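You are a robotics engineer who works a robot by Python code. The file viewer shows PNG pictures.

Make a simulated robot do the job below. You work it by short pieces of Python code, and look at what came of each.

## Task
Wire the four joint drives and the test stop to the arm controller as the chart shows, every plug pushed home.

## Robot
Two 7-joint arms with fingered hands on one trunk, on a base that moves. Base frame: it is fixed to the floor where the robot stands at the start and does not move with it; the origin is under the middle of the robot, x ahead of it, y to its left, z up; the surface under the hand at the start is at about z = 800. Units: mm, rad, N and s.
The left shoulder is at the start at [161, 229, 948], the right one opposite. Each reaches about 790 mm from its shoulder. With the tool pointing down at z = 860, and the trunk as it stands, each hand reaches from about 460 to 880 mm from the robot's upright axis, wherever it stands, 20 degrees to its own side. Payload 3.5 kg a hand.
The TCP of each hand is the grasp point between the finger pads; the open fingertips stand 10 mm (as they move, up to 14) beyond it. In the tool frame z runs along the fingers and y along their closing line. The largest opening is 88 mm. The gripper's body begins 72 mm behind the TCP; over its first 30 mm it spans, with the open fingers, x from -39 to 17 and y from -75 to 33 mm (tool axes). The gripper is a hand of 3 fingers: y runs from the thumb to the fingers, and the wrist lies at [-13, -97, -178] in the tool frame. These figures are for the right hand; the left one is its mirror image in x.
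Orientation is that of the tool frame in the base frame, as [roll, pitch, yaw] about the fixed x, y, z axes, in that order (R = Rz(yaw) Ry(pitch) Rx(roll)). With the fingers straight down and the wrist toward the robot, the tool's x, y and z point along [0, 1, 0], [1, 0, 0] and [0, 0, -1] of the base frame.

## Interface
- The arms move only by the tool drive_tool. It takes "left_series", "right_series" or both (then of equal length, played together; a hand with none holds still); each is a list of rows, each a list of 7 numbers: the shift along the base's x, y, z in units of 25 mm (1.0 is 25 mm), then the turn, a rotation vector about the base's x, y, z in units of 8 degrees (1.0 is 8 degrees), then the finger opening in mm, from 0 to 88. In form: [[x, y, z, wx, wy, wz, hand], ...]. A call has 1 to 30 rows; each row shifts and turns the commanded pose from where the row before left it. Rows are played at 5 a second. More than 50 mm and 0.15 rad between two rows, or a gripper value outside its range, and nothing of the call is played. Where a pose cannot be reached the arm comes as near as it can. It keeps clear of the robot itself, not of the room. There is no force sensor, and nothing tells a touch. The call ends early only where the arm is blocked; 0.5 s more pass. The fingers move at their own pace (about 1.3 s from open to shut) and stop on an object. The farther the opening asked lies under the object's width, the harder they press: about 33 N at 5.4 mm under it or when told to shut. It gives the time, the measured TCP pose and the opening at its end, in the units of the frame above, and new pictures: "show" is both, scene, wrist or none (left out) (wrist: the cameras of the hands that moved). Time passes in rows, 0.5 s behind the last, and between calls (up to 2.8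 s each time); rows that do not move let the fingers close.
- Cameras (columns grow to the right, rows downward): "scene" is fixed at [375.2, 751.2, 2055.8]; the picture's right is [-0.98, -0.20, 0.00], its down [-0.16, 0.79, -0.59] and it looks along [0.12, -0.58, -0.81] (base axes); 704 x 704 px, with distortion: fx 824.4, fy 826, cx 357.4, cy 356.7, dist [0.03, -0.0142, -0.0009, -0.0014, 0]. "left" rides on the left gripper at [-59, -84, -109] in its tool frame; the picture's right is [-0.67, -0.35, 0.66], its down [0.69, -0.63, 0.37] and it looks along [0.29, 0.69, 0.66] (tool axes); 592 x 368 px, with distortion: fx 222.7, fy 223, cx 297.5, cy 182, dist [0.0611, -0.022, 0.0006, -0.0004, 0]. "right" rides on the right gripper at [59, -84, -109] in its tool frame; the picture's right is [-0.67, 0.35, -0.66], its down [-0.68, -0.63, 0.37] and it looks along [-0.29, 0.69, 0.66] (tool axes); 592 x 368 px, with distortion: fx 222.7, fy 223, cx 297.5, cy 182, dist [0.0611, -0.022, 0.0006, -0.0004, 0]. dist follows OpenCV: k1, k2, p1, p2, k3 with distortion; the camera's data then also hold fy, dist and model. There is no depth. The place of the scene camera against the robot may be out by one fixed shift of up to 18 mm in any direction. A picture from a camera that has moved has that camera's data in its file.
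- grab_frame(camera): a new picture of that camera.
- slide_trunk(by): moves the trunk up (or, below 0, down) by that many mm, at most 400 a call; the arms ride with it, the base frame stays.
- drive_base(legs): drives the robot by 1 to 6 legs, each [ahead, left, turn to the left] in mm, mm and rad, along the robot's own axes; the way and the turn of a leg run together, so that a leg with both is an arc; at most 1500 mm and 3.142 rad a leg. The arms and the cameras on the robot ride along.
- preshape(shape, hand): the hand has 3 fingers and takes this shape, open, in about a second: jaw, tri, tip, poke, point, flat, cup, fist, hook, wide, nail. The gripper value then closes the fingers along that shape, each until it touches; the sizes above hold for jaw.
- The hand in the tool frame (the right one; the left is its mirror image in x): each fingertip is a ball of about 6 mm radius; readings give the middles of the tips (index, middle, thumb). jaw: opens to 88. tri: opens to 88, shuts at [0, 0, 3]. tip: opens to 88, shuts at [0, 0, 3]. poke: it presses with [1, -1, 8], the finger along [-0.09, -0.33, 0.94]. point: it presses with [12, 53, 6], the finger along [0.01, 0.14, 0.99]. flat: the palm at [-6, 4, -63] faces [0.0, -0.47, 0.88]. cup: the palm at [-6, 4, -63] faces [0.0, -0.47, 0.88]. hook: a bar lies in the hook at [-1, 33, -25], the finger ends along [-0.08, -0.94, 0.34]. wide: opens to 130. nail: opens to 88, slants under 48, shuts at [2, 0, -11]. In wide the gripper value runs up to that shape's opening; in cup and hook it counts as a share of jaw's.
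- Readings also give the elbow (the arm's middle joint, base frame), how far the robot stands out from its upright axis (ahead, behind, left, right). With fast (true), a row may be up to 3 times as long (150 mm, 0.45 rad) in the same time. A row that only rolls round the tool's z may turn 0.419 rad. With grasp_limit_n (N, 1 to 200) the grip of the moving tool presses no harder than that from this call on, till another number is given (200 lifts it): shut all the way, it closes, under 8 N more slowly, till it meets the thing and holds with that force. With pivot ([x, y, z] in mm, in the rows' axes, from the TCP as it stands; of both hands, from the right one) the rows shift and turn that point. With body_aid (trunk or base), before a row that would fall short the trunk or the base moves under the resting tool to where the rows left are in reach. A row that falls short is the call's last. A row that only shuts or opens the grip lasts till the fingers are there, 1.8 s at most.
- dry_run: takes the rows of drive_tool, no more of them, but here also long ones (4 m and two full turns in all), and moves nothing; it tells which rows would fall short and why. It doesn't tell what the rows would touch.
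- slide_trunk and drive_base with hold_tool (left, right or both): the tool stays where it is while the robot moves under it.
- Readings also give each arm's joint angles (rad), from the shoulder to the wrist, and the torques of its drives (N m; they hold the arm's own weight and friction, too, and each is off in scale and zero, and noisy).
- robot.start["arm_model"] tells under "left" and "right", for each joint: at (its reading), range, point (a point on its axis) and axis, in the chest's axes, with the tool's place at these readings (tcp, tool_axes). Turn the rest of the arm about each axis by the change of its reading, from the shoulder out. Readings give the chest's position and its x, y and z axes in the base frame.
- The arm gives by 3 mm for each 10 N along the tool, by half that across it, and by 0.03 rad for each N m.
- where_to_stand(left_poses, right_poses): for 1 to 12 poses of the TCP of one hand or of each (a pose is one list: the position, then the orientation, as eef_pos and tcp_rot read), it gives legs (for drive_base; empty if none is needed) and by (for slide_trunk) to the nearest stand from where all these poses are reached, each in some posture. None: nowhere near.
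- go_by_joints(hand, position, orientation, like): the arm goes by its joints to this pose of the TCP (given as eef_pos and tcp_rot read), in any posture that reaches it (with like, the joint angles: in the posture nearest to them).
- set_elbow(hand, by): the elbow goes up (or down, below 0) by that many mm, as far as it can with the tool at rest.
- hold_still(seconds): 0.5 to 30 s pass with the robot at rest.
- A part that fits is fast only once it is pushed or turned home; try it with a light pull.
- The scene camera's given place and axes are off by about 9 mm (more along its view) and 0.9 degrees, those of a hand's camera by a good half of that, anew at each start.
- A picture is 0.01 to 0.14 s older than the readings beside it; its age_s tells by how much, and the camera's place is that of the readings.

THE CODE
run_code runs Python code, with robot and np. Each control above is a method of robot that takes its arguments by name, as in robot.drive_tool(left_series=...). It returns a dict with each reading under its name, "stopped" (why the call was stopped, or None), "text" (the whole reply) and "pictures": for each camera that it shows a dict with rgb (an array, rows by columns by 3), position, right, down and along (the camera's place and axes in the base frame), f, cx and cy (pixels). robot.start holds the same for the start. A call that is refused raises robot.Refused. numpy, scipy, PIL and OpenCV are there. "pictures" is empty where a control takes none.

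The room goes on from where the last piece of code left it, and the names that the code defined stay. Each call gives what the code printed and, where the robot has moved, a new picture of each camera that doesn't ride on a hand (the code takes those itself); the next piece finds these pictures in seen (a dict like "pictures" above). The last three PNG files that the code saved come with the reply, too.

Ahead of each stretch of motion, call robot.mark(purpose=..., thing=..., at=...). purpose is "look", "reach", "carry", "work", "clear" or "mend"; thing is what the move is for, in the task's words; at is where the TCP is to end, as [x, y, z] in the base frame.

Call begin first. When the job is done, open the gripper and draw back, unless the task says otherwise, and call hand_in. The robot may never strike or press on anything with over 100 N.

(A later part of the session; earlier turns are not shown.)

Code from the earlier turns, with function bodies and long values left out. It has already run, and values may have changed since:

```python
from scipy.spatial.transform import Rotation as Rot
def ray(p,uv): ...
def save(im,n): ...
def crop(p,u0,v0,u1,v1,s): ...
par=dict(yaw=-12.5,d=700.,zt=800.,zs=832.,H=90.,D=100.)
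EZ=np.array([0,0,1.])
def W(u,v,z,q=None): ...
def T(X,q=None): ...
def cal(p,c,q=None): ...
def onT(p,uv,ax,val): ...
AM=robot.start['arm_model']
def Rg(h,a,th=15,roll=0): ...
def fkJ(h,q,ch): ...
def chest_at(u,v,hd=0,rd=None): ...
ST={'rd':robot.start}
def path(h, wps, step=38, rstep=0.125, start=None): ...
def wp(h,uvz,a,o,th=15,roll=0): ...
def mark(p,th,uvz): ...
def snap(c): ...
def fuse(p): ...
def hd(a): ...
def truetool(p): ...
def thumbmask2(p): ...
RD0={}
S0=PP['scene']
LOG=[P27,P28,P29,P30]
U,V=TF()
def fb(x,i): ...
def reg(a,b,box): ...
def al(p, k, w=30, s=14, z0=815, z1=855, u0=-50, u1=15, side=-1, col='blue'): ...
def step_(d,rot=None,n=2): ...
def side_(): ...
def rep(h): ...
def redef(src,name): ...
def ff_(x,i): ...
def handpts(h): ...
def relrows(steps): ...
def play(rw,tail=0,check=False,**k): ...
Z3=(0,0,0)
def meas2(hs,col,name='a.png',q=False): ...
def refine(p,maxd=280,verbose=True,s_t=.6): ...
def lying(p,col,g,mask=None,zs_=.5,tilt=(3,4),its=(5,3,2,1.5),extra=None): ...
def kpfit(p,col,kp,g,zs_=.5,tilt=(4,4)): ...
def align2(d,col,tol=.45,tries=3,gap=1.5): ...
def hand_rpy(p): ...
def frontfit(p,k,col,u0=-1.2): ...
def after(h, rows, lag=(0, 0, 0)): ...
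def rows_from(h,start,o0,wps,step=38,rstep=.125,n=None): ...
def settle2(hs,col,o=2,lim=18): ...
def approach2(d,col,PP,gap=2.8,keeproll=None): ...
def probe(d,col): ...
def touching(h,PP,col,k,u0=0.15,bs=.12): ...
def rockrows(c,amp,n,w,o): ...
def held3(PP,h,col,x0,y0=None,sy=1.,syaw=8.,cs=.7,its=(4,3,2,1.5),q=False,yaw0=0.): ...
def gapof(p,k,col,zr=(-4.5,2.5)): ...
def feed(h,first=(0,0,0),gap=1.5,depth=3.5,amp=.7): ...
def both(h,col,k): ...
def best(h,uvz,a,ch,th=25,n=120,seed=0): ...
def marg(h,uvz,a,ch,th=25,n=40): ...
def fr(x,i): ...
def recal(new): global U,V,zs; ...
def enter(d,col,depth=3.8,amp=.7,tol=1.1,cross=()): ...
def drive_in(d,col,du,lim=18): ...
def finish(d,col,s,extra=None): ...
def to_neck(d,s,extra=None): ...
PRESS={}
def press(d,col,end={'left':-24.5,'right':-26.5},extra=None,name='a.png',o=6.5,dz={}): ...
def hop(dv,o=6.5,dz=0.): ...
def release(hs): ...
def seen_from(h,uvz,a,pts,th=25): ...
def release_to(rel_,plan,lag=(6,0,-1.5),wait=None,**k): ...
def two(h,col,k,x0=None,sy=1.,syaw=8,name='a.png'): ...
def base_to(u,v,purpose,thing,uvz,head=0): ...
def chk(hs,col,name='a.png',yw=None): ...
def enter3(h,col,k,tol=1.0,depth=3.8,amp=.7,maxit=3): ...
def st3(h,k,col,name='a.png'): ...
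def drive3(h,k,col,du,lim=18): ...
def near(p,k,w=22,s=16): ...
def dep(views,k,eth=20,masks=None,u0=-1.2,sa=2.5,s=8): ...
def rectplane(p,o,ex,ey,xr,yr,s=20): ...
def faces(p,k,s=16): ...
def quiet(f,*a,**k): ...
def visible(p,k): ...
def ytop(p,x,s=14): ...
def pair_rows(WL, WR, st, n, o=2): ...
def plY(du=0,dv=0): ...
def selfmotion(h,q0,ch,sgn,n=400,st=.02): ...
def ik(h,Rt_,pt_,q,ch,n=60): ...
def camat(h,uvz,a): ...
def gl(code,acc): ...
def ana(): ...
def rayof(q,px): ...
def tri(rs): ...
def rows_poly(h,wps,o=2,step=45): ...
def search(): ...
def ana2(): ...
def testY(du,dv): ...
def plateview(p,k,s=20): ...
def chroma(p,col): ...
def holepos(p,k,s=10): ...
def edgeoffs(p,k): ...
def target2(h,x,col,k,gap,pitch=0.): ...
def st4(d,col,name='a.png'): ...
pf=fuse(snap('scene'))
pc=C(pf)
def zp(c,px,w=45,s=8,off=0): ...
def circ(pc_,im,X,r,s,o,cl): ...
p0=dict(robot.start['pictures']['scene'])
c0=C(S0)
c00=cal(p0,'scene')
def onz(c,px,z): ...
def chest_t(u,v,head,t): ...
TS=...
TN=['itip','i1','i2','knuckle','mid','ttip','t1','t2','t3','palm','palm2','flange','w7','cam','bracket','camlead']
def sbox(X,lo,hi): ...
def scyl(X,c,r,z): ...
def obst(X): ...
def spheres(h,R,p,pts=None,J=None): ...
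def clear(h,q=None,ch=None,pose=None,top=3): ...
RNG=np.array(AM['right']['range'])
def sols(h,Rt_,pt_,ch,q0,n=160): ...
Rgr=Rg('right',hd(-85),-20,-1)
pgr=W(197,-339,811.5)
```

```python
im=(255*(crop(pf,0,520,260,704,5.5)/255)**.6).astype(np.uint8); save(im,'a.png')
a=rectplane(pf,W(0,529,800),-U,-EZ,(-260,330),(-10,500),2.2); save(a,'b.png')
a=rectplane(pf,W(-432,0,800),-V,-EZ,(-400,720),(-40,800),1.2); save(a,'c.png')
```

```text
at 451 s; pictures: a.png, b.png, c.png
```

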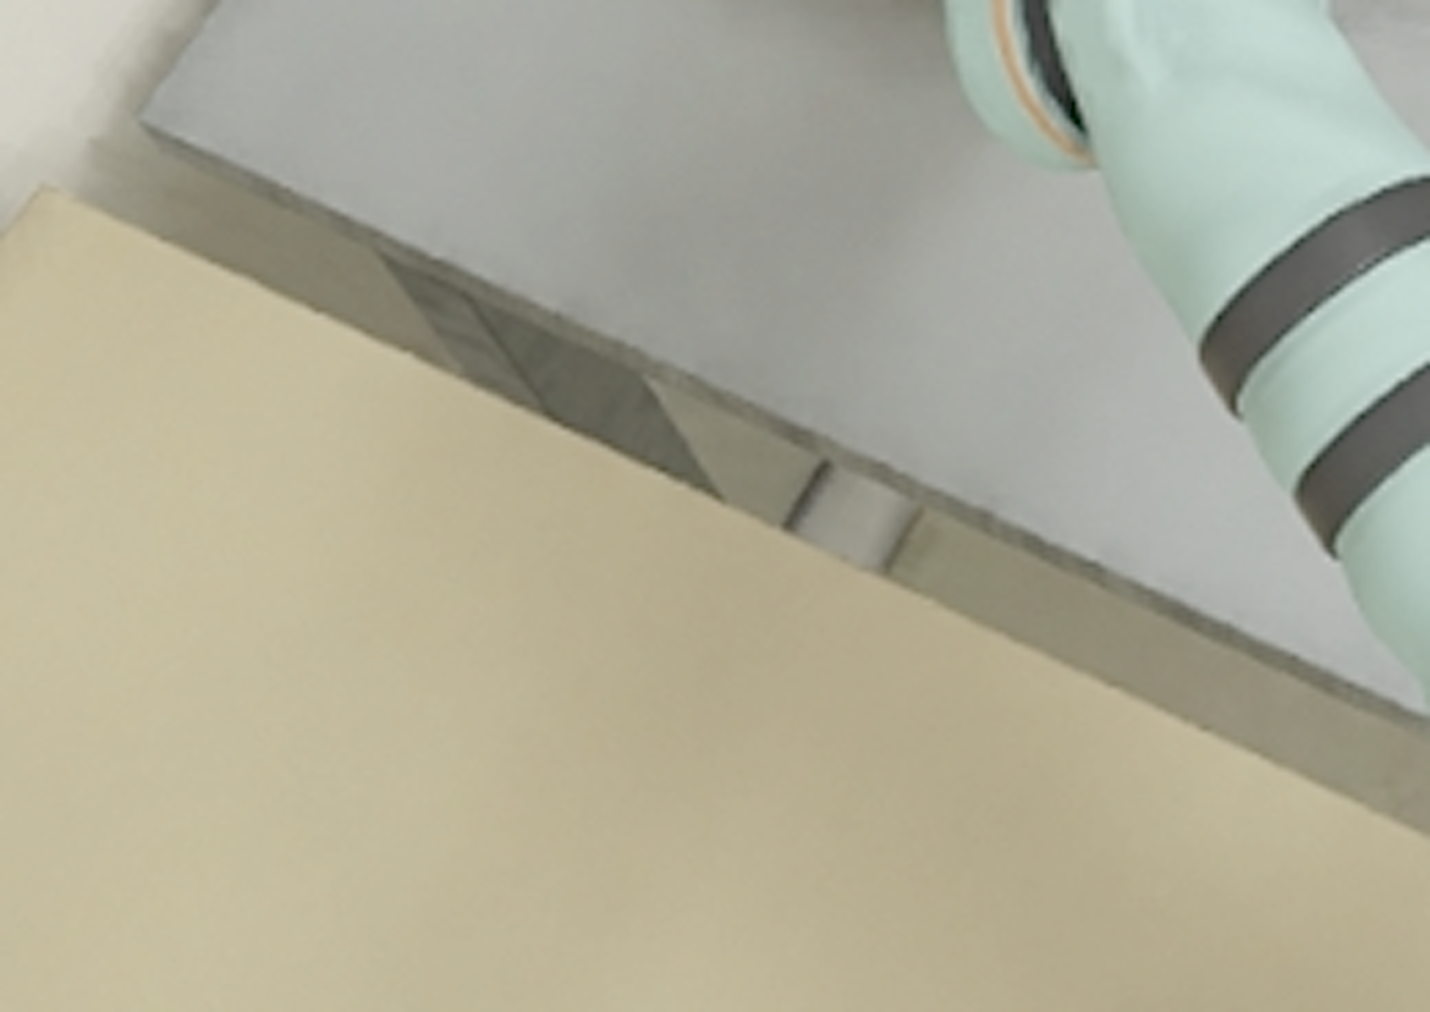

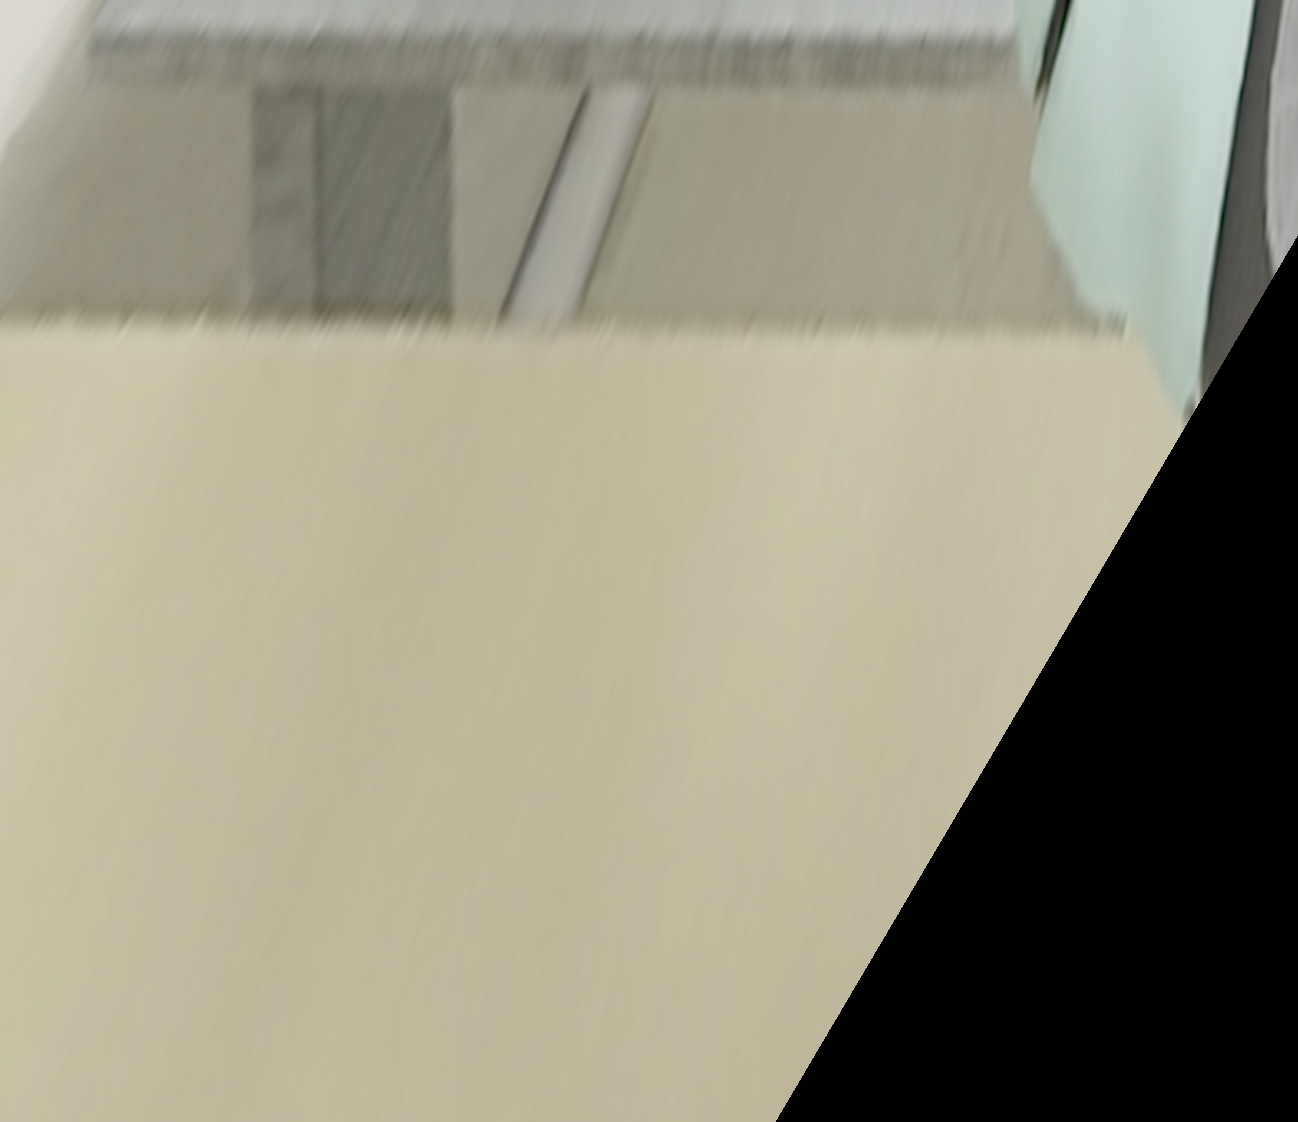

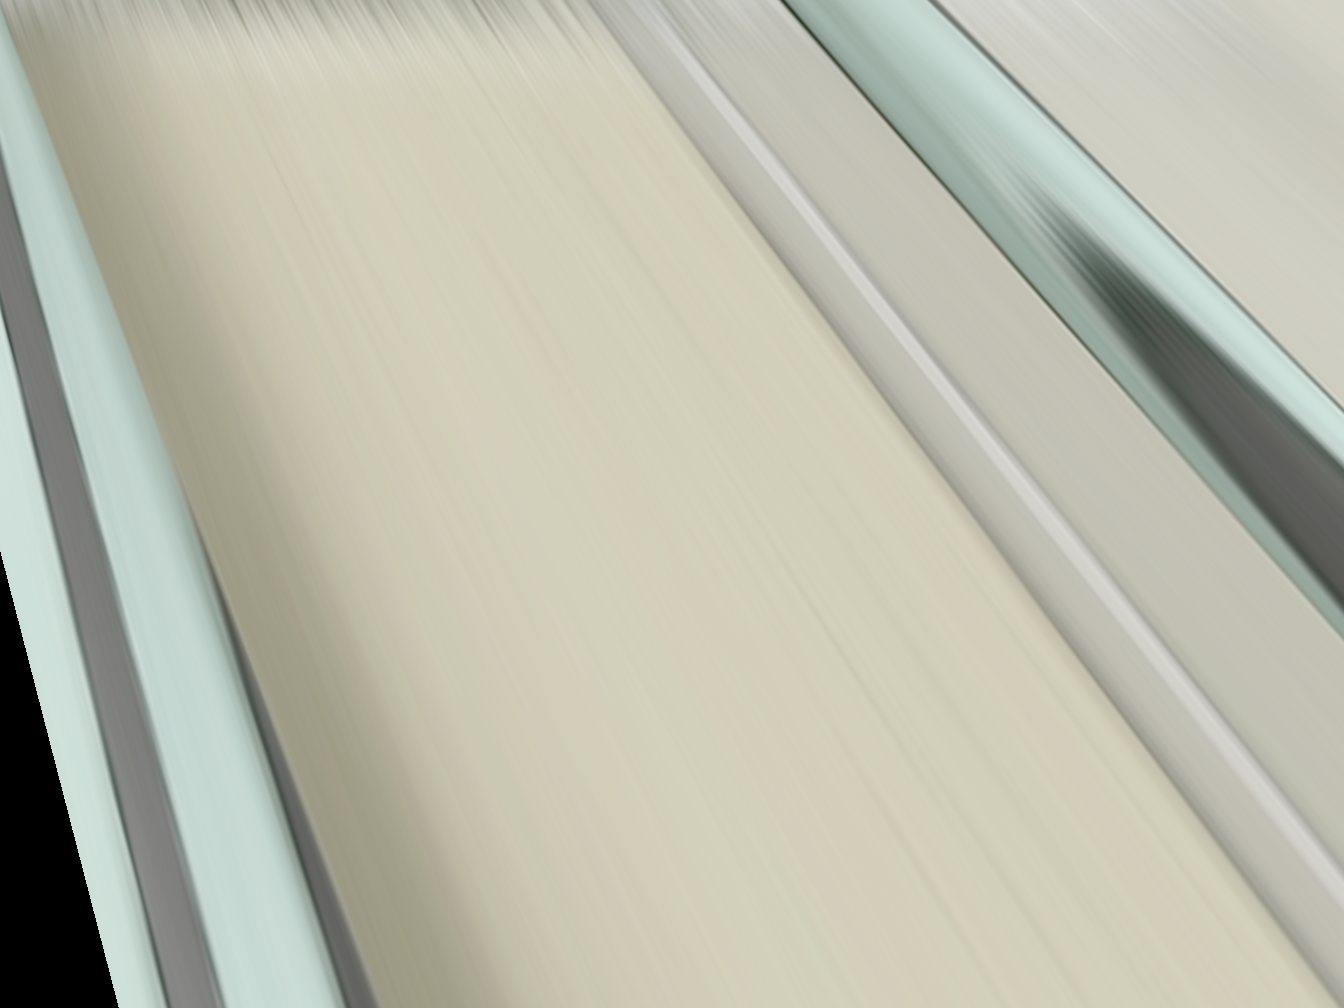

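```python
r=robot.dry_run(right_series=relrows([((-20,0,60),Z3,24,3)]).tolist()); print({k:v for k,v in r.items() if k!='pictures'})
def rel_base(c,rd,px,z):
    X=onz(c,px,z); x,y,a=rd['robot x, y, heading']; return (Rot.from_euler('z',-a).as_matrix()@(X-[x,y,0]))[:2].round(0)
for z in (650,700,750,810):
    print(z,'S0',[rel_base(c0,S0['rd'],px,z).tolist() for px in ((1200,733),(1175,729),(1140,738),(1113,773),(1090,820),(1075,885),(1050,950))])
    print(z,'now',[rel_base(pc,ST['rd'],px,z).tolist() for px in ((1200,886),(1168,880),(1115,888),(1090,920),(1050,1000),(1030,1095),(1025,1130))])
for z in (540,590,640,700):
    print(z,'start',[rel_base(c00,robot.start,px,z).tolist() for px in ((1100,833),(1095,831),(1035,855),(1018,890),(1003,980),(998,1020))])
```

```text
{'stopped': None, 'text': 'every row is in reach\nright fingertips at the last pose, as now bent (base frame): [[608.0, -195.0, 894.0], [594.0, -201.0, 942.0], [603.0, -208.0, 893.0]]', 'every row is in reach': '', 'right fingertips at the last pose, as now bent (base frame)': [[608.0, -195.0, 894.0], [594.0, -201.0, 942.0], [603.0, -208.0, 893.0]]}
650 S0 [[138.0, -271.0], [163.0, -266.0], [193.0, -240.0], [206.0, -187.0], [211.0, -123.0], [203.0, -46.0], [205.0, 31.0]]
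650 now [[113.0, -253.0], [142.0, -247.0], [187.0, -218.0], [199.0, -175.0], [210.0, -79.0], [199.0, 17.0], [193.0, 50.0]]
700 S0 [[140.0, -231.0], [164.0, -226.0], [193.0, -201.0], [205.0, -150.0], [211.0, -89.0], [203.0, -15.0], [204.0, 60.0]]
700 now [[116.0, -220.0], [145.0, -214.0], [188.0, -186.0], [200.0, -144.0], [210.0, -52.0], [200.0, 40.0], [194.0, 72.0]]
750 S0 [[142.0, -192.0], [165.0, -187.0], [193.0, -163.0], [205.0, -114.0], [210.0, -55.0], [203.0, 17.0], [204.0, 89.0]]
750 now [[120.0, -187.0], [148.0, -181.0], [189.0, -154.0], [200.0, -114.0], [210.0, -25.0], [200.0, 64.0], [195.0, 94.0]]
810 S0 [[145.0, -144.0], [166.0, -139.0], [193.0, -117.0], [204.0, -70.0], [209.0, -14.0], [202.0, 55.0], [203.0, 123.0]]
810 now [[125.0, -147.0], [151.0, -142.0], [190.0, -116.0], [201.0, -77.0], [211.0, 7.0], [201.0, 92.0], [196.0, 121.0]]
540 start [[143.0, -249.0], [148.0, -251.0], [209.0, -210.0], [223.0, -164.0], [231.0, -58.0], [233.0, -14.0]]
590 start [[151.0, -216.0], [156.0, -218.0], [215.0, -178.0], [229.0, -134.0], [236.0, -32.0], [237.0, 11.0]]
640 start [[159.0, -183.0], [164.0, -185.0], [220.0, -147.0], [234.0, -104.0], [241.0, -5.0], [242.0, 36.0]]
700 start [[168.0, -144.0], [173.0, -145.0], [227.0, -109.0], [240.0, -68.0], [247.0, 27.0], [248.0, 67.0]]
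at 451 s; pictures: scene
```

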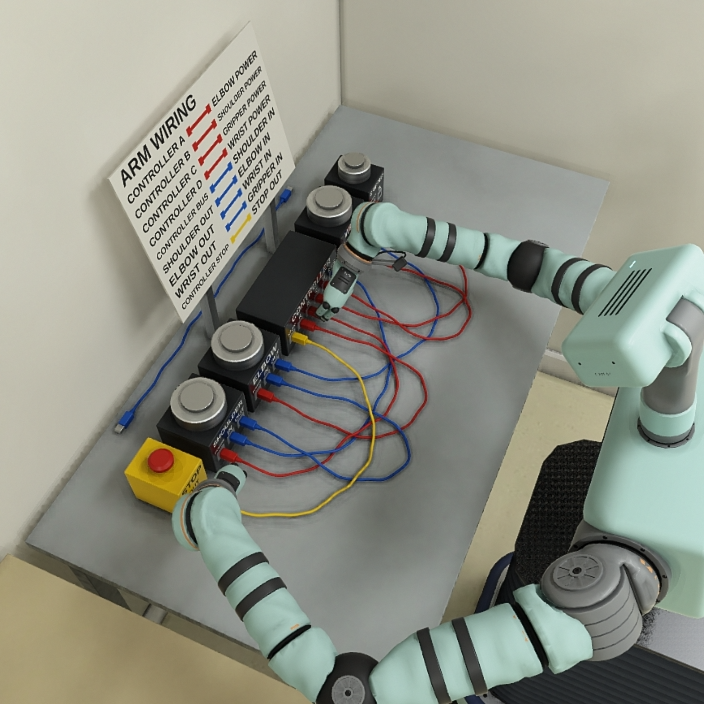

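```python
print('base outline',[rel_base(c00,robot.start,px,z).tolist() for px,z in (((975,1372),60),((940,1335),60),((945,1250),130),((948,1170),130),((985,1335),170),((1060,1400),100))])
Rgr=Rg('right',hd(-90),-20,-1); pgr=W(197,-339,811.5)
for head,t in ((45,110),(40,110),(30,50)):
    a=np.radians(head); v=-370-((99+(110-t)*.56)*np.sin(a)-235*np.cos(a)); ch=chest_t(-683,v,head,t)
    S_,e=sols('right',Rgr,pgr,ch,np.array([1.5,1.2,-.3,.8,1.8,-1.,0.]),130)
    print('head',head,'t',t,'v',round(v))
    if S_ is None: print(e); continue
    for s_ in S_[::12]:
        q=s_[:7]; mg=np.minimum(q-RNG[:,0],RNG[:,1]-q).min()
        if mg>0: print('  ',q.round(2),s_[7:].round(0),'m',round(mg,2),[c for c in clear('right',q,ch,top=3) if c[1]!='wall'][:2])
```

```text
base outline [[178.0, 187.0], [221.0, 154.0], [230.0, 79.0], [236.0, -16.0], [181.0, 178.0], [87.0, 211.0]]
head 45 t 110 v -274
   [ 1.68  0.89  2.47  0.82 -1.01 -1.01 -0.48] [-148. -314. 1070.] m 0.1 [(18.6, 'gcyl', 'wrist'), (23.8, 'gbox', 'w7')]
   [ 1.57  0.79  2.2   0.83 -0.7  -1.17 -0.35] [-152. -301. 1041.] m 0.36 [(19.9, 'gcyl', 'wrist'), (24.0, 'gbox', 'w7')]
   [ 1.45  0.73  1.94  0.83 -0.39 -1.31 -0.2 ] [-157. -300. 1009.] m 0.63 [(17.1, 'gcyl', 'fore'), (24.1, 'gbox', 'w7')]
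   [ 1.3   0.69  1.67  0.84 -0.08 -1.42 -0.02] [-164. -310.  977.] m 0.8 [(10.9, 'gcyl', 'fore'), (24.1, 'gbox', 'w7')]
   [ 1.15  0.7   1.39  0.84  0.22 -1.49  0.16] [-170. -331.  950.] m 0.8 [(3.4, 'gcyl', 'fore'), (24.0, 'gbox', 'w7')]
   [ 1.    0.75  1.1   0.84  0.51 -1.5   0.34] [-175. -362.  931.] m 0.8 [(-0.4, 'gcyl', 'fore'), (23.8, 'gbox', 'w7')]
   [ 0.86  0.84  0.79  0.84  0.8  -1.45  0.5 ] [-179. -399.  926.] m 0.8 [(1.9, 'gcyl', 'fore'), (23.5, 'gbox', 'w7')]
   [ 0.75  0.97  0.48  0.83  1.07 -1.34  0.62] [-180. -436.  935.] m 0.8 [(6.4, 'gcyl', 'fore'), (23.1, 'gbox', 'w7')]
   [ 0.69  1.12  0.15  0.83  1.33 -1.18  0.69] [-179. -466.  958.] m 0.8 [(13.0, 'gcyl', 'fore'), (22.8, 'gbox', 'w7')]
   [ 0.69  1.27 -0.2   0.83  1.57 -1.01  0.71] [-175. -483.  988.] m 0.8 [(18.8, 'gcyl', 'wrist'), (22.7, 'gbox', 'w7')]
   [ 0.76  1.38 -0.53  0.84  1.78 -0.86  0.69] [-172. -488. 1014.] m 0.8 [(19.0, 'gcyl', 'wrist'), (22.7, 'gbox', 'w7')]
   [ 0.9   1.46 -0.9   0.85  1.99 -0.73  0.64] [-167. -485. 1040.] m 0.81 [(19.2, 'gcyl', 'wrist'), (22.6, 'gbox', 'w7')]
   [ 1.09  1.5  -1.27  0.86  2.19 -0.62  0.56] [-164. -478. 1060.] m 0.67 [(19.6, 'gcyl', 'wrist'), (22.5, 'gbox', 'w7')]
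   [ 1.28  1.51 -1.62  0.86  2.42 -0.53  0.44] [-160. -469. 1077.] m 0.44 [(20.2, 'gcyl', 'w7'), (22.4, 'gbox', 'w7')]
   [ 1.45  1.5  -1.94  0.86  2.68 -0.47  0.29] [-157. -457. 1090.] m 0.18 [(20.1, 'gcyl', 'w7'), (22.3, 'gbox', 'w7')]
head 40 t 110 v -254
   [ 1.69  0.86  2.55  0.72 -1.16 -0.95 -0.44] [-155. -330. 1069.] m 0.01 [(18.7, 'gcyl', 'wrist'), (23.6, 'gbox', 'w7')]
   [ 1.61  0.78  2.27  0.72 -0.83 -1.1  -0.34] [-158. -318. 1046.] m 0.29 [(19.8, 'gcyl', 'wrist'), (23.9, 'gbox', 'w7')]
   [ 1.5   0.71  1.99  0.73 -0.51 -1.23 -0.21] [-162. -314. 1019.] m 0.57 [(18.1, 'gcyl', 'fore'), (24.0, 'gbox', 'w7')]
   [ 1.38  0.67  1.7   0.73 -0.2  -1.34 -0.06] [-167. -319.  991.] m 0.7 [(13.7, 'gcyl', 'fore'), (24.0, 'gbox', 'w7')]
   [ 1.25  0.67  1.41  0.73  0.11 -1.41  0.11] [-172. -334.  967.] m 0.7 [(8.6, 'gcyl', 'fore'), (23.9, 'gbox', 'w7')]
   [ 1.12  0.71  1.11  0.73  0.41 -1.43  0.27] [-177. -359.  949.] m 0.7 [(4.5, 'gcyl', 'fore'), (23.8, 'gbox', 'w7')]
   [ 1.    0.79  0.79  0.73  0.7  -1.41  0.41] [-180. -389.  941.] m 0.7 [(4.6, 'gcyl', 'fore'), (23.5, 'gbox', 'w7')]
   [ 0.91  0.91  0.46  0.73  0.99 -1.32  0.53] [-182. -420.  945.] m 0.7 [(7.0, 'gcyl', 'fore'), (23.2, 'gbox', 'w7')]
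   [ 0.86  1.04  0.12  0.73  1.26 -1.2   0.6 ] [-182. -446.  961.] m 0.7 [(11.8, 'gcyl', 'fore'), (22.9, 'gbox', 'w7')]
   [ 0.87  1.17 -0.24  0.73  1.51 -1.05  0.63] [-179. -464.  983.] m 0.7 [(17.3, 'gcyl', 'fore'), (22.7, 'gbox', 'w7')]
   [ 0.93  1.27 -0.57  0.74  1.74 -0.92  0.62] [-177. -471. 1006.] m 0.7 [(19.5, 'gcyl', 'wrist'), (22.7, 'gbox', 'w7')]
   [ 1.05  1.34 -0.94  0.75  1.97 -0.79  0.58] [-173. -472. 1029.] m 0.71 [(19.7, 'gcyl', 'wrist'), (22.7, 'gbox', 'w7')]
   [ 1.2   1.38 -1.31  0.76  2.2  -0.68  0.51] [-169. -467. 1050.] m 0.66 [(20.1, 'gcyl', 'wrist'), (22.5, 'gbox', 'w7')]
   [ 1.35  1.39 -1.65  0.76  2.46 -0.59  0.39] [-166. -458. 1067.] m 0.41 [(20.3, 'gcyl', 'w7'), (22.4, 'gbox', 'w7')]
   [ 1.5   1.38 -1.97  0.76  2.74 -0.53  0.24] [-163. -447. 1080.] m 0.12 [(20.1, 'gcyl', 'w7'), (22.3, 'gbox', 'w7')]
head 30 t 50 v -233
   [ 2.03  0.7   2.38  0.86 -1.13 -1.09 -0.37] [-156. -311. 1043.] m 0.19 [(19.5, 'gcyl', 'wrist'), (23.8, 'gbox', 'w7')]
   [ 1.93  0.62  2.11  0.86 -0.81 -1.25 -0.27] [-156. -298. 1014.] m 0.45 [(17.4, 'gcyl', 'fore'), (24.0, 'gbox', 'w7')]
   [ 1.8   0.56  1.85  0.86 -0.5  -1.41 -0.13] [-157. -294.  982.] m 0.72 [(11.8, 'gcyl', 'fore'), (24.2, 'gbox', 'w7')]
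   [ 1.67  0.54  1.57  0.87 -0.19 -1.54  0.03] [-159. -301.  949.] m 0.83 [(2.7, 'gcyl', 'fore'), (24.2, 'gbox', 'w7')]
   [ 1.53  0.56  1.3   0.87  0.12 -1.63  0.21] [-161. -318.  920.] m 0.83 [(-5.8, 'gcyl', 'fore'), (24.1, 'gbox', 'w7')]
   [ 1.4   0.62  1.01  0.86  0.43 -1.67  0.38] [-164. -346.  898.] m 0.83 [(-11.5, 'gcyl', 'fore'), (19.4, 'gbox', 'fore')]
   [ 1.28  0.72  0.71  0.86  0.73 -1.66  0.54] [-167. -380.  887.] m 0.83 [(-11.5, 'gcyl', 'fore'), (14.8, 'gbox', 'fore')]
   [ 1.19  0.86  0.39  0.86  1.01 -1.57  0.67] [-170. -418.  889.] m 0.83 [(-4.9, 'gcyl', 'fore'), (15.7, 'gbox', 'fore')]
   [ 1.15  1.01  0.06  0.86  1.27 -1.43  0.75] [-172. -452.  905.] m 0.83 [(2.6, 'gcyl', 'fore'), (22.9, 'gbox', 'w7')]
   [ 1.17  1.16 -0.29  0.87  1.5  -1.27  0.78] [-174. -475.  931.] m 0.83 [(9.5, 'gcyl', 'fore'), (22.8, 'gbox', 'w7')]
   [ 1.25  1.27 -0.63  0.87  1.7  -1.12  0.77] [-174. -487.  958.] m 0.84 [(15.2, 'gcyl', 'fore'), (22.7, 'gbox', 'w7')]
   [ 1.39  1.35 -1.    0.88  1.9  -0.97  0.74] [-173. -490.  986.] m 0.85 [(18.5, 'gcyl', 'wrist'), (22.7, 'gbox', 'w7')]
   [ 1.57  1.39 -1.38  0.89  2.09 -0.84  0.68] [-172. -487. 1011.] m 0.78 [(18.8, 'gcyl', 'wrist'), (22.6, 'gbox', 'w7')]
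   [ 1.75  1.39 -1.74  0.89  2.29 -0.73  0.59] [-171. -478. 1033.] m 0.57 [(19.3, 'gcyl', 'wrist'), (22.4, 'gbox', 'w7')]
   [ 1.92  1.36 -2.08  0.89  2.54 -0.64  0.45] [-170. -466. 1052.] m 0.32 [(20.1, 'gcyl', 'w7'), (22.3, 'gbox', 'w7')]
   [ 2.04  1.31 -2.37  0.89  2.84 -0.57  0.28] [-168. -450. 1067.] m 0.02 [(19.9, 'gcyl', 'w7'), (22.1, 'gbox', 'w7')]
at 451 s; pictures: none, as the robot has not moved
```

```python
print('floor seen to',[onT(pc,np.array([703,r]),2,0).round(0)[:2].tolist() for r in (400,450,550,650,703)])
def simpath(h,q,ch,wps,show=4,step=20):
    R0,p0,_,_=fkJ(h,q,ch); f,L=path(h,wps,step,.06,start=(R0,p0)); n=int(L)+2; p_,r_,o=f(np.linspace(0,1,n)); worst=[]
    for i in range(1,n):
        q,e=ik(h,r_[i].as_matrix(),p_[i],q,ch,6); c=clear(h,q,ch,top=2); pts=fkJ(h,q,ch)[2]; worst+=c
        if i%show==0 or i==n-1: print('  ',T(p_[i]).round(0),q.round(2),'el',T(pts[3]).round(0),'d',np.linalg.norm(pts[5]-pts[1]).round(0),'e',round(e*200),c)
    print('   worst',sorted(worst)[:1]); return q
def ch_of(u,v,head): return chest_at(u,v,head,ST['rd'])
def carried(X,R,a,b):
    # pose of a tool that rides with the base from stand a to stand b
    Rz_=Rot.from_euler('z',b[2]-a[2],degrees=True).as_matrix(); return Rz_@(X-W(a[0],a[1],0))+W(b[0],b[1],0),Rz_@R
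SA=(-676,-265,45); S00=(-698,139,0)
q=np.array(ST['rd']['right_joint angles']); print('now ->')
q=simpath('right',q,ch_of(*S00),[wp('right',(-50,-52,870),hd(0),24,25),wp('right',(-110,-150,960),hd(-30),24,10),wp('right',(-200,-380,1000),hd(-110),24,-15)],show=6)
R,p,_,_=fkJ('right',q,ch_of(*S00)); X,R=carried(p,R,S00,SA); print('at A',T(X).round(0))
q=simpath('right',q,ch_of(*SA),[wp('right',(120,-400,985),hd(-90),24,-20,-1),wp('right',(185,-375,900),hd(-90),24,-20,-1),wp('right',(197,-339,850),hd(-90),24,-20,-1),wp('right',(197,-339,811.5),hd(-90),24,-20,-1)],show=3); qg=q.copy()
```

```text
floor seen to [[-871.0, -810.0], [-901.0, -641.0], [-954.0, -341.0], [-999.0, -84.0], [-1020.0, 39.0]]
now ->
   [-81. -84. 923.] [ 1.11  0.95 -0.37  1.54  1.93 -1.62 -0.36] el [-382. -285.  976.] d 462.0 e 0 [(77.2, 'row', 'itip'), (113.8, 'table', 'ttip')]
   [-113. -156.  962.] [ 1.08  1.19 -0.33  1.6   2.06 -1.66 -0.03] el [-419. -331. 1017.] d 450.0 e 0 [(120.1, 'row', 'itip'), (132.5, 'wbox', 'itip')]
   [-140. -213.  978.] [ 0.89  1.39 -0.2   1.69  2.06 -1.52  0.19] el [-474. -367. 1038.] d 434.0 e 0 [(144.8, 'wcyl', 'itip'), (148.8, 'wbox', 'itip')]
   [-165. -270.  990.] [ 0.61  1.58 -0.03  1.71  2.06 -1.36  0.4 ] el [-529. -387. 1070.] d 429.0 e 0 [(163.0, 'wcyl', 'itip'), (173.8, 'wbox', 'itip')]
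   [-185. -326.  997.] [ 0.21  1.67  0.31  1.68  2.05 -1.3   0.63] el [-568. -394. 1090.] d 435.0 e 0 [(187.4, 'table', 'ttip'), (193.7, 'wcyl', 'itip')]
   [-200. -380. 1000.] [ 0.02  1.64  0.52  1.61  1.98 -1.39  0.92] el [-585. -396. 1084.] d 449.0 e 0 [(191.1, 'table', 'itip'), (208.2, 'gbox', 'itip')]
   worst [(38.6, 'row', 'ttip')]
at A [  43. -280. 1000.]
   [  73. -353.  997.] [-0.07  1.52  0.71  1.5   1.92 -1.51  0.94] el [-230. -580. 1055.] d 468.0 e 0 [(61.5, 'gcyl', 'ttip'), (74.0, 'chart', 'i1')]
   [ 104. -395.  990.] [-0.07  1.51  0.71  1.38  1.85 -1.48  0.98] el [-230. -581. 1053.] d 490.0 e 0 [(57.9, 'gcyl', 'ttip'), (94.3, 'gbox', 'ttip')]
   [ 140. -397.  970.] [ 0.08  1.57  0.45  1.22  1.83 -1.34  0.94] el [-216. -564. 1062.] d 514.0 e 0 [(60.6, 'gcyl', 'ttip'), (64.2, 'wall', 'i2')]
   [ 178. -381.  916.] [ 0.44  1.49  0.08  1.03  1.76 -1.22  0.81] el [-190. -527. 1037.] d 540.0 e 0 [(26.2, 'wall', 'i2'), (62.3, 'gbox', 'ttip')]
   [ 195. -347.  868.] [ 0.62  1.36 -0.06  0.93  1.61 -1.16  0.78] el [-176. -493. 1007.] d 551.0 e 0 [(9.0, 'wall', 'i2'), (42.1, 'chart', 'cam')]
   [ 197. -339.  812.] [ 0.63  1.26 -0.09  0.87  1.54 -1.04  0.71] el [-176. -480.  980.] d 557.0 e 0 [(7.1, 'wall', 'i2'), (18.3, 'gcyl', 'fore')]
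   worst [(7.1, 'wall', 'i2')]
at 451 s; pictures: none, as the robot has not moved
```

```python
def leg_of(a,b):
    th=np.radians(b[2]-a[2]); m=np.radians(a[2])+th/2; d=np.array(b[:2])-a[:2]; k=(th/2)/np.sin(th/2) if abs(th)>1e-6 else 1
    return np.array([k*(np.cos(m)*d[0]+np.sin(m)*d[1]),k*(-np.sin(m)*d[0]+np.cos(m)*d[1]),th])
def along(a,leg,s):
    th=leg[2]*s; m=np.radians(a[2])+th/2; k=np.sin(th/2)/(th/2) if abs(th)>1e-6 else 1
    return (a[0]+k*s*(np.cos(m)*leg[0]-np.sin(m)*leg[1]),a[1]+k*s*(np.sin(m)*leg[0]+np.cos(m)*leg[1]),a[2]+np.degrees(th))
def simbase(h,q,a,b,hold=False,n=24,show=4):
    leg=leg_of(a,b); R0,p0,_,_=fkJ(h,q,ch_of(*a)); worst=[]
    for i in range(1,n+1):
        s=along(a,leg,i/n); ch=ch_of(*s); e=0
        if hold: q,e=ik(h,R0,p0,q,ch,6)
        R,p,pts,J=fkJ(h,q,ch); c=clear(h,q,ch,top=2); worst+=c
        if i%show==0: print('  base',np.round(s),'tcp',T(p).round(0),q.round(2) if hold else '','el',T(pts[3]).round(0),'d',np.linalg.norm(pts[5]-pts[1]).round(0),c)
    print('   worst',sorted(worst)[:1]); return q
q=np.array(ST['rd']['right_joint angles'])
q=simpath('right',q,ch_of(*S00),[wp('right',(-50,-52,870),hd(0),24,25),wp('right',(-80,-90,950),hd(-25),24,10)],show=60)
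q=simbase('right',q,S00,SA,show=12)
q=simpath('right',q,ch_of(*SA),[wp('right',(0,-230,985),hd(-45),24,-5),wp('right',(120,-385,975),hd(-85),24,-20,-1),wp('right',(183,-370,900),hd(-90),24,-20,-1),wp('right',(195,-339,850),hd(-90),24,-20,-1),wp('right',(197,-339,811.5),hd(-90),24,-20,-1)],show=6); qg=q.copy()
q=simpath('right',q,ch_of(*SA),[wp('right',(194,-352,828),hd(-90),24,-20,-1),wp('right',(185,-400,835),hd(-92),24,-15,-1)],show=60); q1_=q.copy()
print('variant hold'); M2=(-690,-10,8); Bp=(-680,-100,-20)
q=simbase('right',q,SA,M2,show=6); q=simbase('right',q,M2,Bp,True,show=8)
q=simpath('right',q,ch_of(*Bp),[wp('right',(-220,-630,980),hd(-135),24,-10),wp('right',(-370,-630,1220),hd(-135),24,0)],show=5); qh=q.copy()
q=simpath('right',q,ch_of(*Bp),[wp('right',(-350,-520,1080),hd(-110),24,-10),wp('right',(-280,-560,930),hd(-80),24,-20),wp('right',(-170,-585,812),hd(-60),24,-20)],show=6)
```

```text
[-80. -90. 950.] [ 1.22  0.99 -0.44  1.48  1.98 -1.69 -0.09] el [-372. -284. 1006.] d 473.0 e 0 [(88.0, 'row', 'itip'), (134.5, 'wbox', 'ttip')]
   worst [(39.2, 'row', 'ttip')]
  base [-727.  -65.   22.] tcp [-69. -40. 950.]  el [-264. -331. 1006.] d 473.0 [(84.2, 'row', 'itip'), (141.0, 'table', 'itip')]
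  base [-676. -265.   45.] tcp [-77.  10. 950.]  el [-146. -334. 1006.] d 473.0 [(86.6, 'row', 'ttip'), (138.1, 'wcyl', 'fore')]
   worst [(83.7, 'row', 'itip')]
   [-66. -64. 968.] [ 1.05  1.24 -0.34  1.71  1.97 -1.58  0.25] el [-148. -416. 1024.] d 429.0 e 0 [(94.9, 'row', 'ttip'), (148.7, 'gcyl', 'elbow')]
   [ -41. -137.  979.] [ 0.82  1.5  -0.2   1.8   1.98 -1.45  0.48] el [-169. -489. 1059.] d 411.0 e 0 [(90.6, 'row', 'itip'), (104.0, 'wbox', 'ttip')]
   [  -9. -211.  985.] [ 0.33  1.74  0.13  1.77  2.02 -1.28  0.63] el [-205. -541. 1108.] d 417.0 e 0 [(65.2, 'wcyl', 'itip'), (89.0, 'wbox', 'itip')]
   [  34. -298.  984.] [-0.02  1.55  0.61  1.67  1.94 -1.46  0.81] el [-225. -574. 1059.] d 438.0 e 0 [(48.5, 'wcyl', 'itip'), (70.2, 'gcyl', 'ttip')]
   [  97. -377.  978.] [-0.04  1.5   0.66  1.4   1.88 -1.45  0.87] el [-228. -578. 1048.] d 486.0 e 0 [(43.4, 'gcyl', 'ttip'), (82.4, 'gbox', 'ttip')]
   [ 174. -375.  918.] [ 0.44  1.49  0.08  1.05  1.76 -1.23  0.82] el [-191. -528. 1037.] d 537.0 e 0 [(29.6, 'wall', 'i2'), (59.7, 'gbox', 'ttip')]
   [ 197. -339.  812.] [ 0.63  1.26 -0.09  0.87  1.54 -1.05  0.71] el [-176. -480.  980.] d 557.0 e 0 [(7.1, 'wall', 'i2'), (18.2, 'gcyl', 'fore')]
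   worst [(7.1, 'wall', 'i2')]
   [ 185. -400.  835.] [ 0.44  1.38 -0.01  0.97  1.6  -1.08  0.75] el [-191. -520. 1004.] d 547.0 e 0 [(19.5, 'wall', 'i2'), (25.8, 'table', 'itip')]
   worst [(9.5, 'wall', 'i2')]
variant hold
  base [-695. -203.   36.] tcp [ 133. -475.  835.]  el [-257. -533. 1004.] d 547.0 [(25.8, 'table', 'itip'), (32.8, 'gcyl', 'cam')]
  base [-704. -139.   26.] tcp [  70. -540.  835.]  el [-325. -535. 1004.] d 547.0 [(25.8, 'table', 'itip'), (80.0, 'gcyl', 'cam')]
  base [-702.  -74.   17.] tcp [  -3. -594.  835.]  el [-392. -526. 1004.] d 547.0 [(25.8, 'table', 'itip'), (78.0, 'rwall', 'wrist')]
  base [-690.  -10.    8.] tcp [ -84. -636.  835.]  el [-456. -506. 1004.] d 547.0 [(25.8, 'table', 'itip'), (41.9, 'rwall', 'palm')]
   worst [(22.5, 'gbox', 't2')]
  base [-682.  -39.   -1.] tcp [ -84. -636.  835.] [ 0.76  1.24 -0.22  1.08  1.42 -1.19  0.93] el [-468. -541.  985.] d 533.0 [(25.8, 'table', 'itip'), (41.9, 'rwall', 'palm')]
  base [-678.  -70.  -11.] tcp [ -84. -636.  835.] [ 1.02  1.02 -0.38  1.08  1.28 -1.27  1.02] el [-472. -560.  971.] d 534.0 [(25.8, 'table', 'itip'), (41.9, 'rwall', 'palm')]
  base [-680. -100.  -20.] tcp [ -84. -636.  835.] [ 1.24  0.76 -0.5   0.95  1.18 -1.28  1.04] el [-473. -565.  971.] d 548.0 [(25.8, 'table', 'itip'), (41.9, 'rwall', 'palm')]
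   worst [(25.8, 'table', 'itip')]
   [-153. -632.  903.] [ 1.13  0.98 -0.44  1.42  1.33 -1.62  1.38] el [-531. -610.  984.] d 483.0 e 0 [(49.3, 'rwall', 'palm'), (93.6, 'table', 'itip')]
   [-216. -630.  975.] [ 1.13  1.19 -0.39  1.68  1.56 -1.88  1.61] el [-571. -636. 1024.] d 435.0 e 0 [(43.7, 'rwall', 'elbow'), (166.1, 'table', 'itip')]
   [-273. -630. 1052.] [ 1.24  1.38 -0.38  1.78  1.86 -2.08  1.72] el [-603. -647. 1079.] d 415.0 e 0 [(32.7, 'rwall', 'elbow'), (243.2, 'table', 'itip')]
   [-324. -630. 1134.] [ 1.47  1.52 -0.45  1.76  2.17 -2.32  1.81] el [-626. -644. 1134.] d 419.0 e 0 [(36.1, 'rwall', 'elbow'), (304.0, 'table', 'upper')]
   [-370. -630. 1220.] [ 1.91  1.57 -0.7   1.62  2.52 -2.68  1.95] el [-632. -629. 1186.] d 446.0 e 0 [(50.8, 'rwall', 'elbow'), (309.0, 'table', 'upper')]
   worst [(32.4, 'rwall', 'elbow')]
   [-360. -536. 1129.] [ 1.39  1.63 -0.32  2.04  2.35 -2.13  1.74] el [-660. -644. 1141.] d 357.0 e 0 [(35.6, 'rwall', 'elbow'), (303.4, 'table', 'upper')]
   [-336. -526. 1035.] [ 0.83  1.45  0.04  2.09  2.13 -1.8   1.29] el [-663. -654. 1053.] d 346.0 e 0 [(25.8, 'rwall', 'elbow'), (226.2, 'table', 'itip')]
   [-286. -558.  939.] [ 0.77  1.08  0.03  1.75  2.09 -1.82  0.7 ] el [-617. -630.  954.] d 421.0 e 0 [(39.8, 'rwall', 'wrist'), (130.5, 'table', 'itip')]
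   [-215. -577.  853.] [ 0.97  0.81 -0.08  1.21  2.02 -1.91  0.18] el [-534. -588.  929.] d 516.0 e 0 [(-0.5, 'rwall', 'wrist'), (43.8, 'table', 'itip')]
   [-170. -585.  812.] [ 1.21  0.67 -0.11  0.67  1.91 -1.91 -0.21] el [-467. -554.  960.] d 573.0 e 0 [(-15.0, 'rwall', 'wrist'), (26.5, 'table', 't1')]
   worst [(-15.0, 'rwall', 'wrist')]
at 451 s; pictures: none, as the robot has not moved
```

```python
p=fuse(snap('right')); refine(p,verbose=False)
x,im=dep([p],'C'); print(x); save(im,'a.png'); save(faces(p,'C'),'b.png'); print(gapof(p,'C','red'))
```

```text
C in hole: face u -1.48 +-0.39 vz [0.02 0.04] rpy [ 0.9 -3.1 -0.5] bias [0.01] res 0.15 [106]
[-1.48  0.02  0.04  0.91 -3.11 -0.48  0.01]
-1.92
        x,F,ih=s[h]; p=LOG[-1][h]; t=T(truetool(p)[1]); lag=np.array([.33*F[0],0,-.1*F[0]]); goal=np.array([x[0]-27.1-9.3,par['v_'+k],par['zs']+3.3]); w=-hand_rpy(p)
        un=np.array([-.42*F[0],0,0]); rest=goal-(t+lag+un)
        rw[h]=relrows([(un,Z3,OPEN[h],1),(Z3,Z3,20,1),(rest*[.15,.3,.3],w*.25,20,1),(rest*[.85,.7,.7],w*.75,20,3)])
    return play({**rw,**(extra or {})})

at 451 s; pictures: a.png, b.png
```

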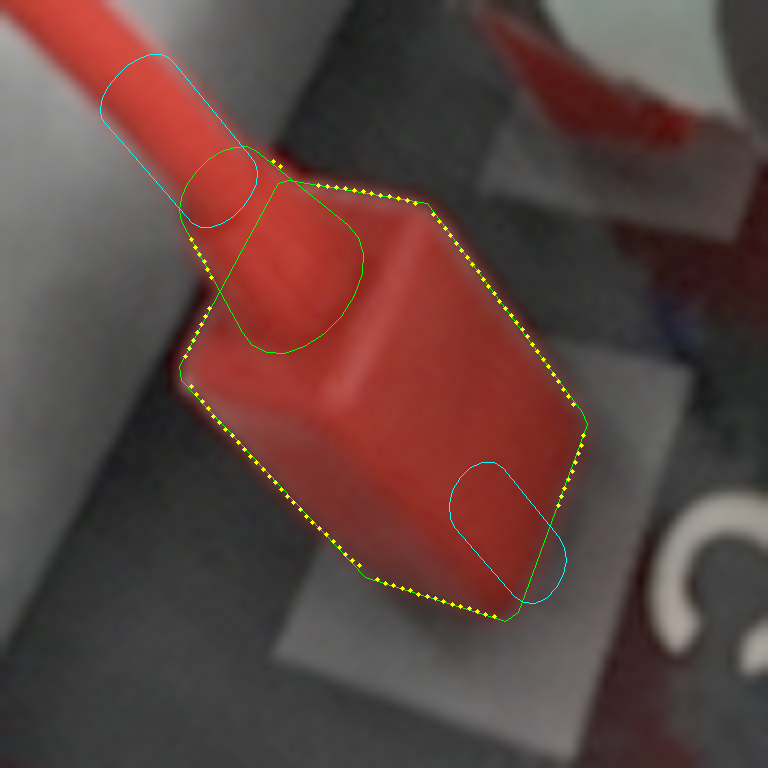

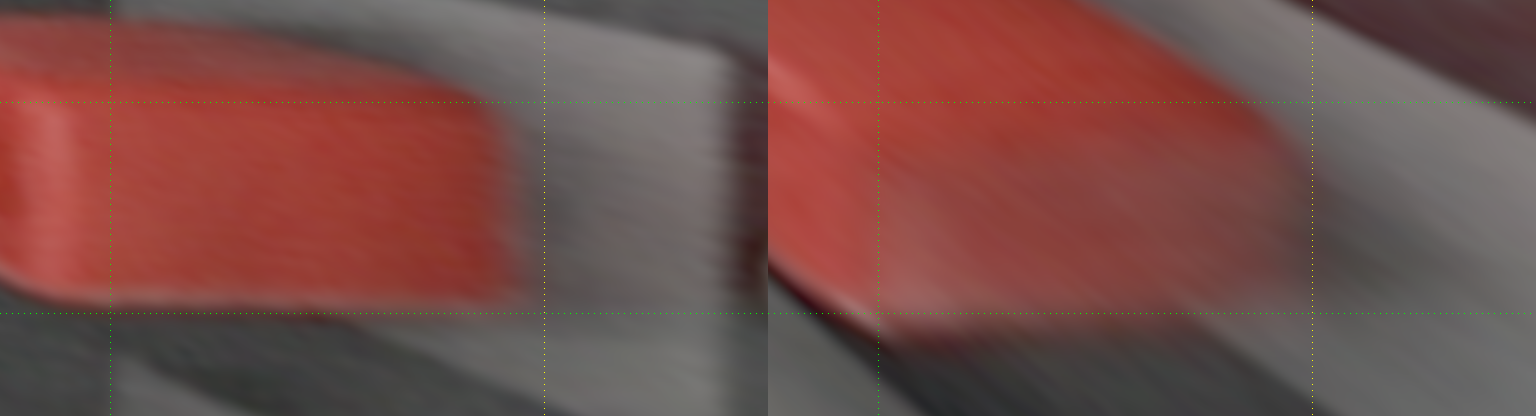

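```python
mark('work','plug in controller C',(-39,-86.8,839))
play({'right':hop(par['v_C']-par['v_B'],o=4.5)})
p=fuse(snap('right')); refine(p,verbose=False); print(T(truetool(p)[1]).round(1),ST['rd']['right_gripper_width'])
save(crop(p,0,0,592,368,2.5),'a.png')
x,im=dep([p],'C',masks=[thumbmask2(p)]); save(im,'b.png')
```

```text
[-40.5 -89.  839.7] 20.8
C in hole: face u -3.07 +-0.92 vz [-0.02  0.01] rpy [ 1.1 -0.9  1.5] bias [0.04] res 0.13 [25]
at 453 s; pictures: scene, a.png, b.png
```

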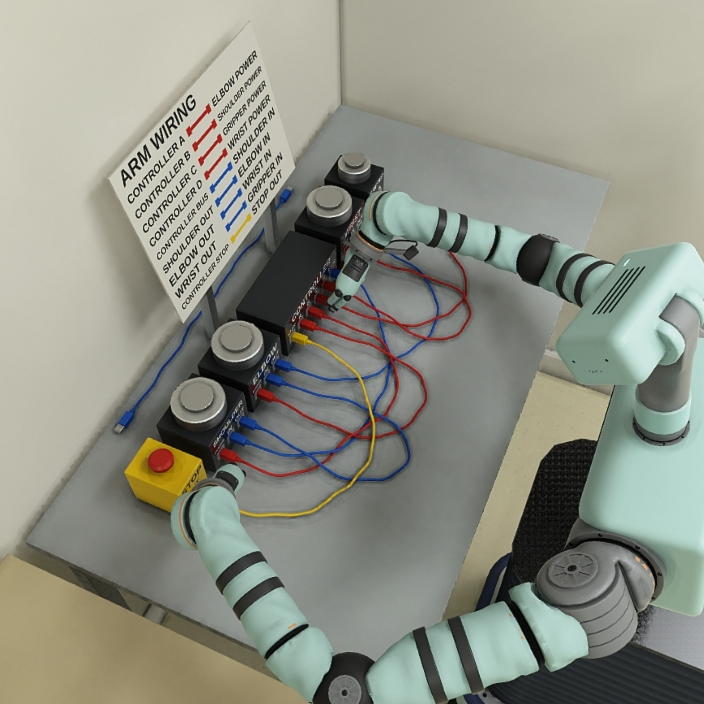

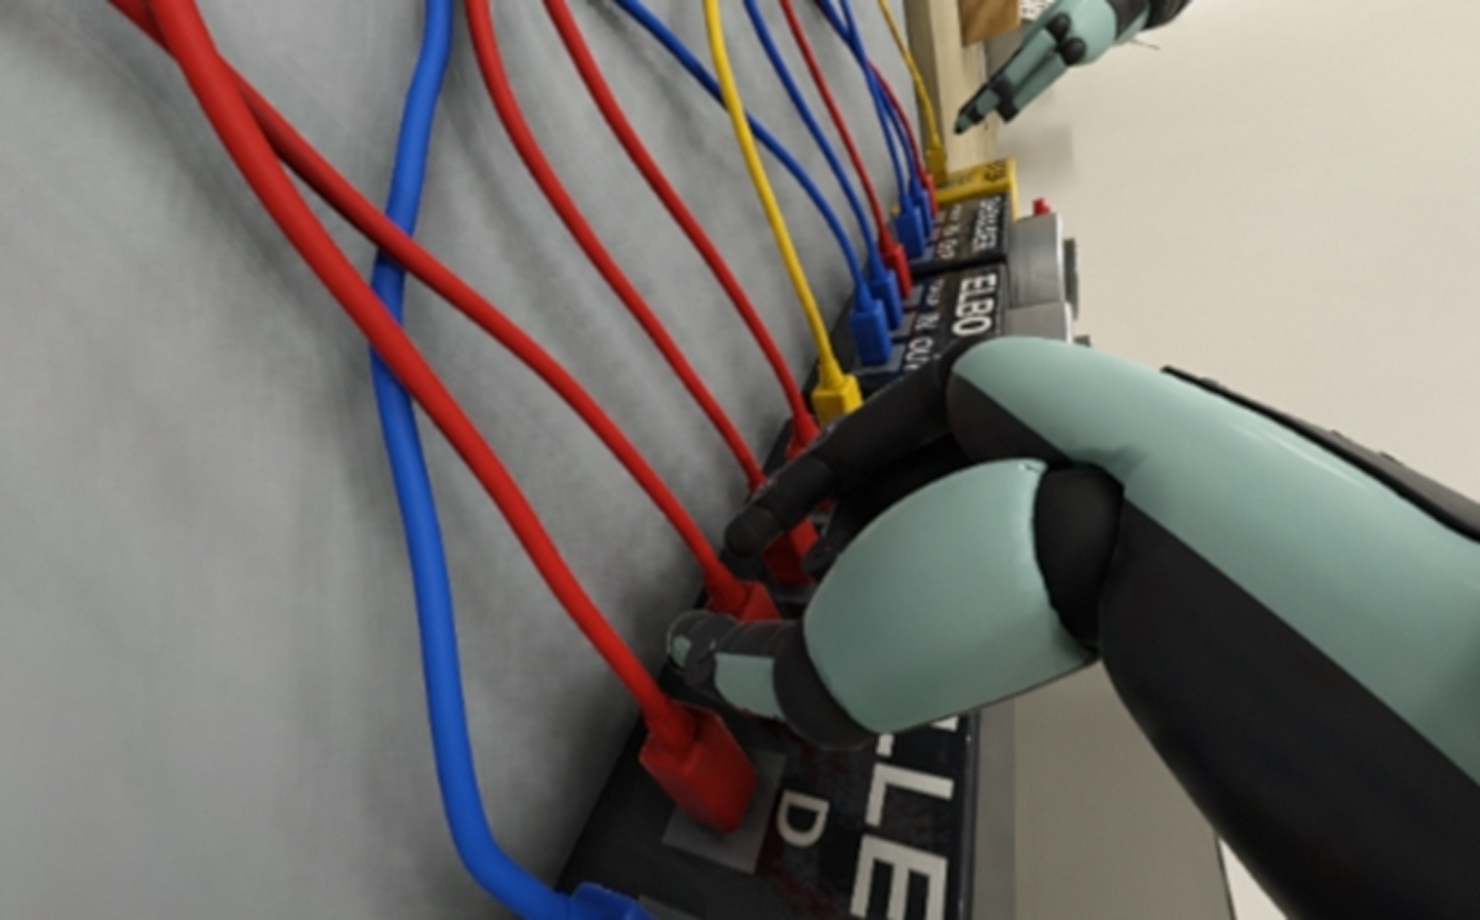

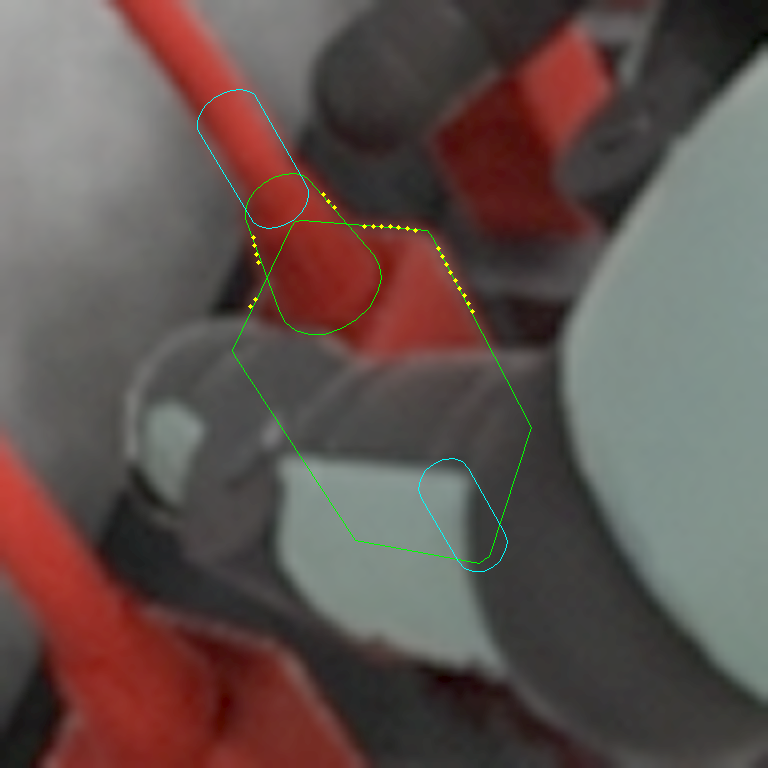

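```python
x,im=dep([p],'D'); 
def press2(h,k,col,p,end=-26.5,o=4.5,neck=-37.8,name='a.png'):
    t=T(truetool(p)[1]); e=np.array([max(neck-t[0],0),par['v_'+k]-t[1],par['zs']+3.3-t[2]]); RD0[h]=ST['rd']; assert np.abs(e).max()<5.5
    e=np.sign(e)*np.clip(abs(e)-.3,0,None)
    play({h:np.r_[relrows([(e,Z3,o,1),(Z3,Z3,o,2)]),rockrows((end-t[0]-e[0],-.6,-.5),.9,10,Z3,o)]})
    p=rep(h); x,im=frontfit(p,k,col); print('gap',gapof(p,k,col)); PRESS[k]=p; LOG.append({h:p}); save(im,name); return p
p2=press2('right','C','red',p)
```

```text
D in hole: face u -1.14 +-0.44 vz [0.11 0.24] rpy [ 2.8 -1.9 -0.5] bias [0.07] res 0.21 [96]
   F [32.3 -0.8 -5.1] tcp [-32.6 -85.8 841.4] [1.8, 6.1, 2.8] [3.1, -7.4, 1.6] 6.2
C in hole: face u -1.02 +-0.41 vz [0.03 0.03] rpy [ 1.7 -0.4  0.5] bias [-0.05] res 0.32 [24]
gap -1.85
at 456 s; pictures: scene, a.png
```

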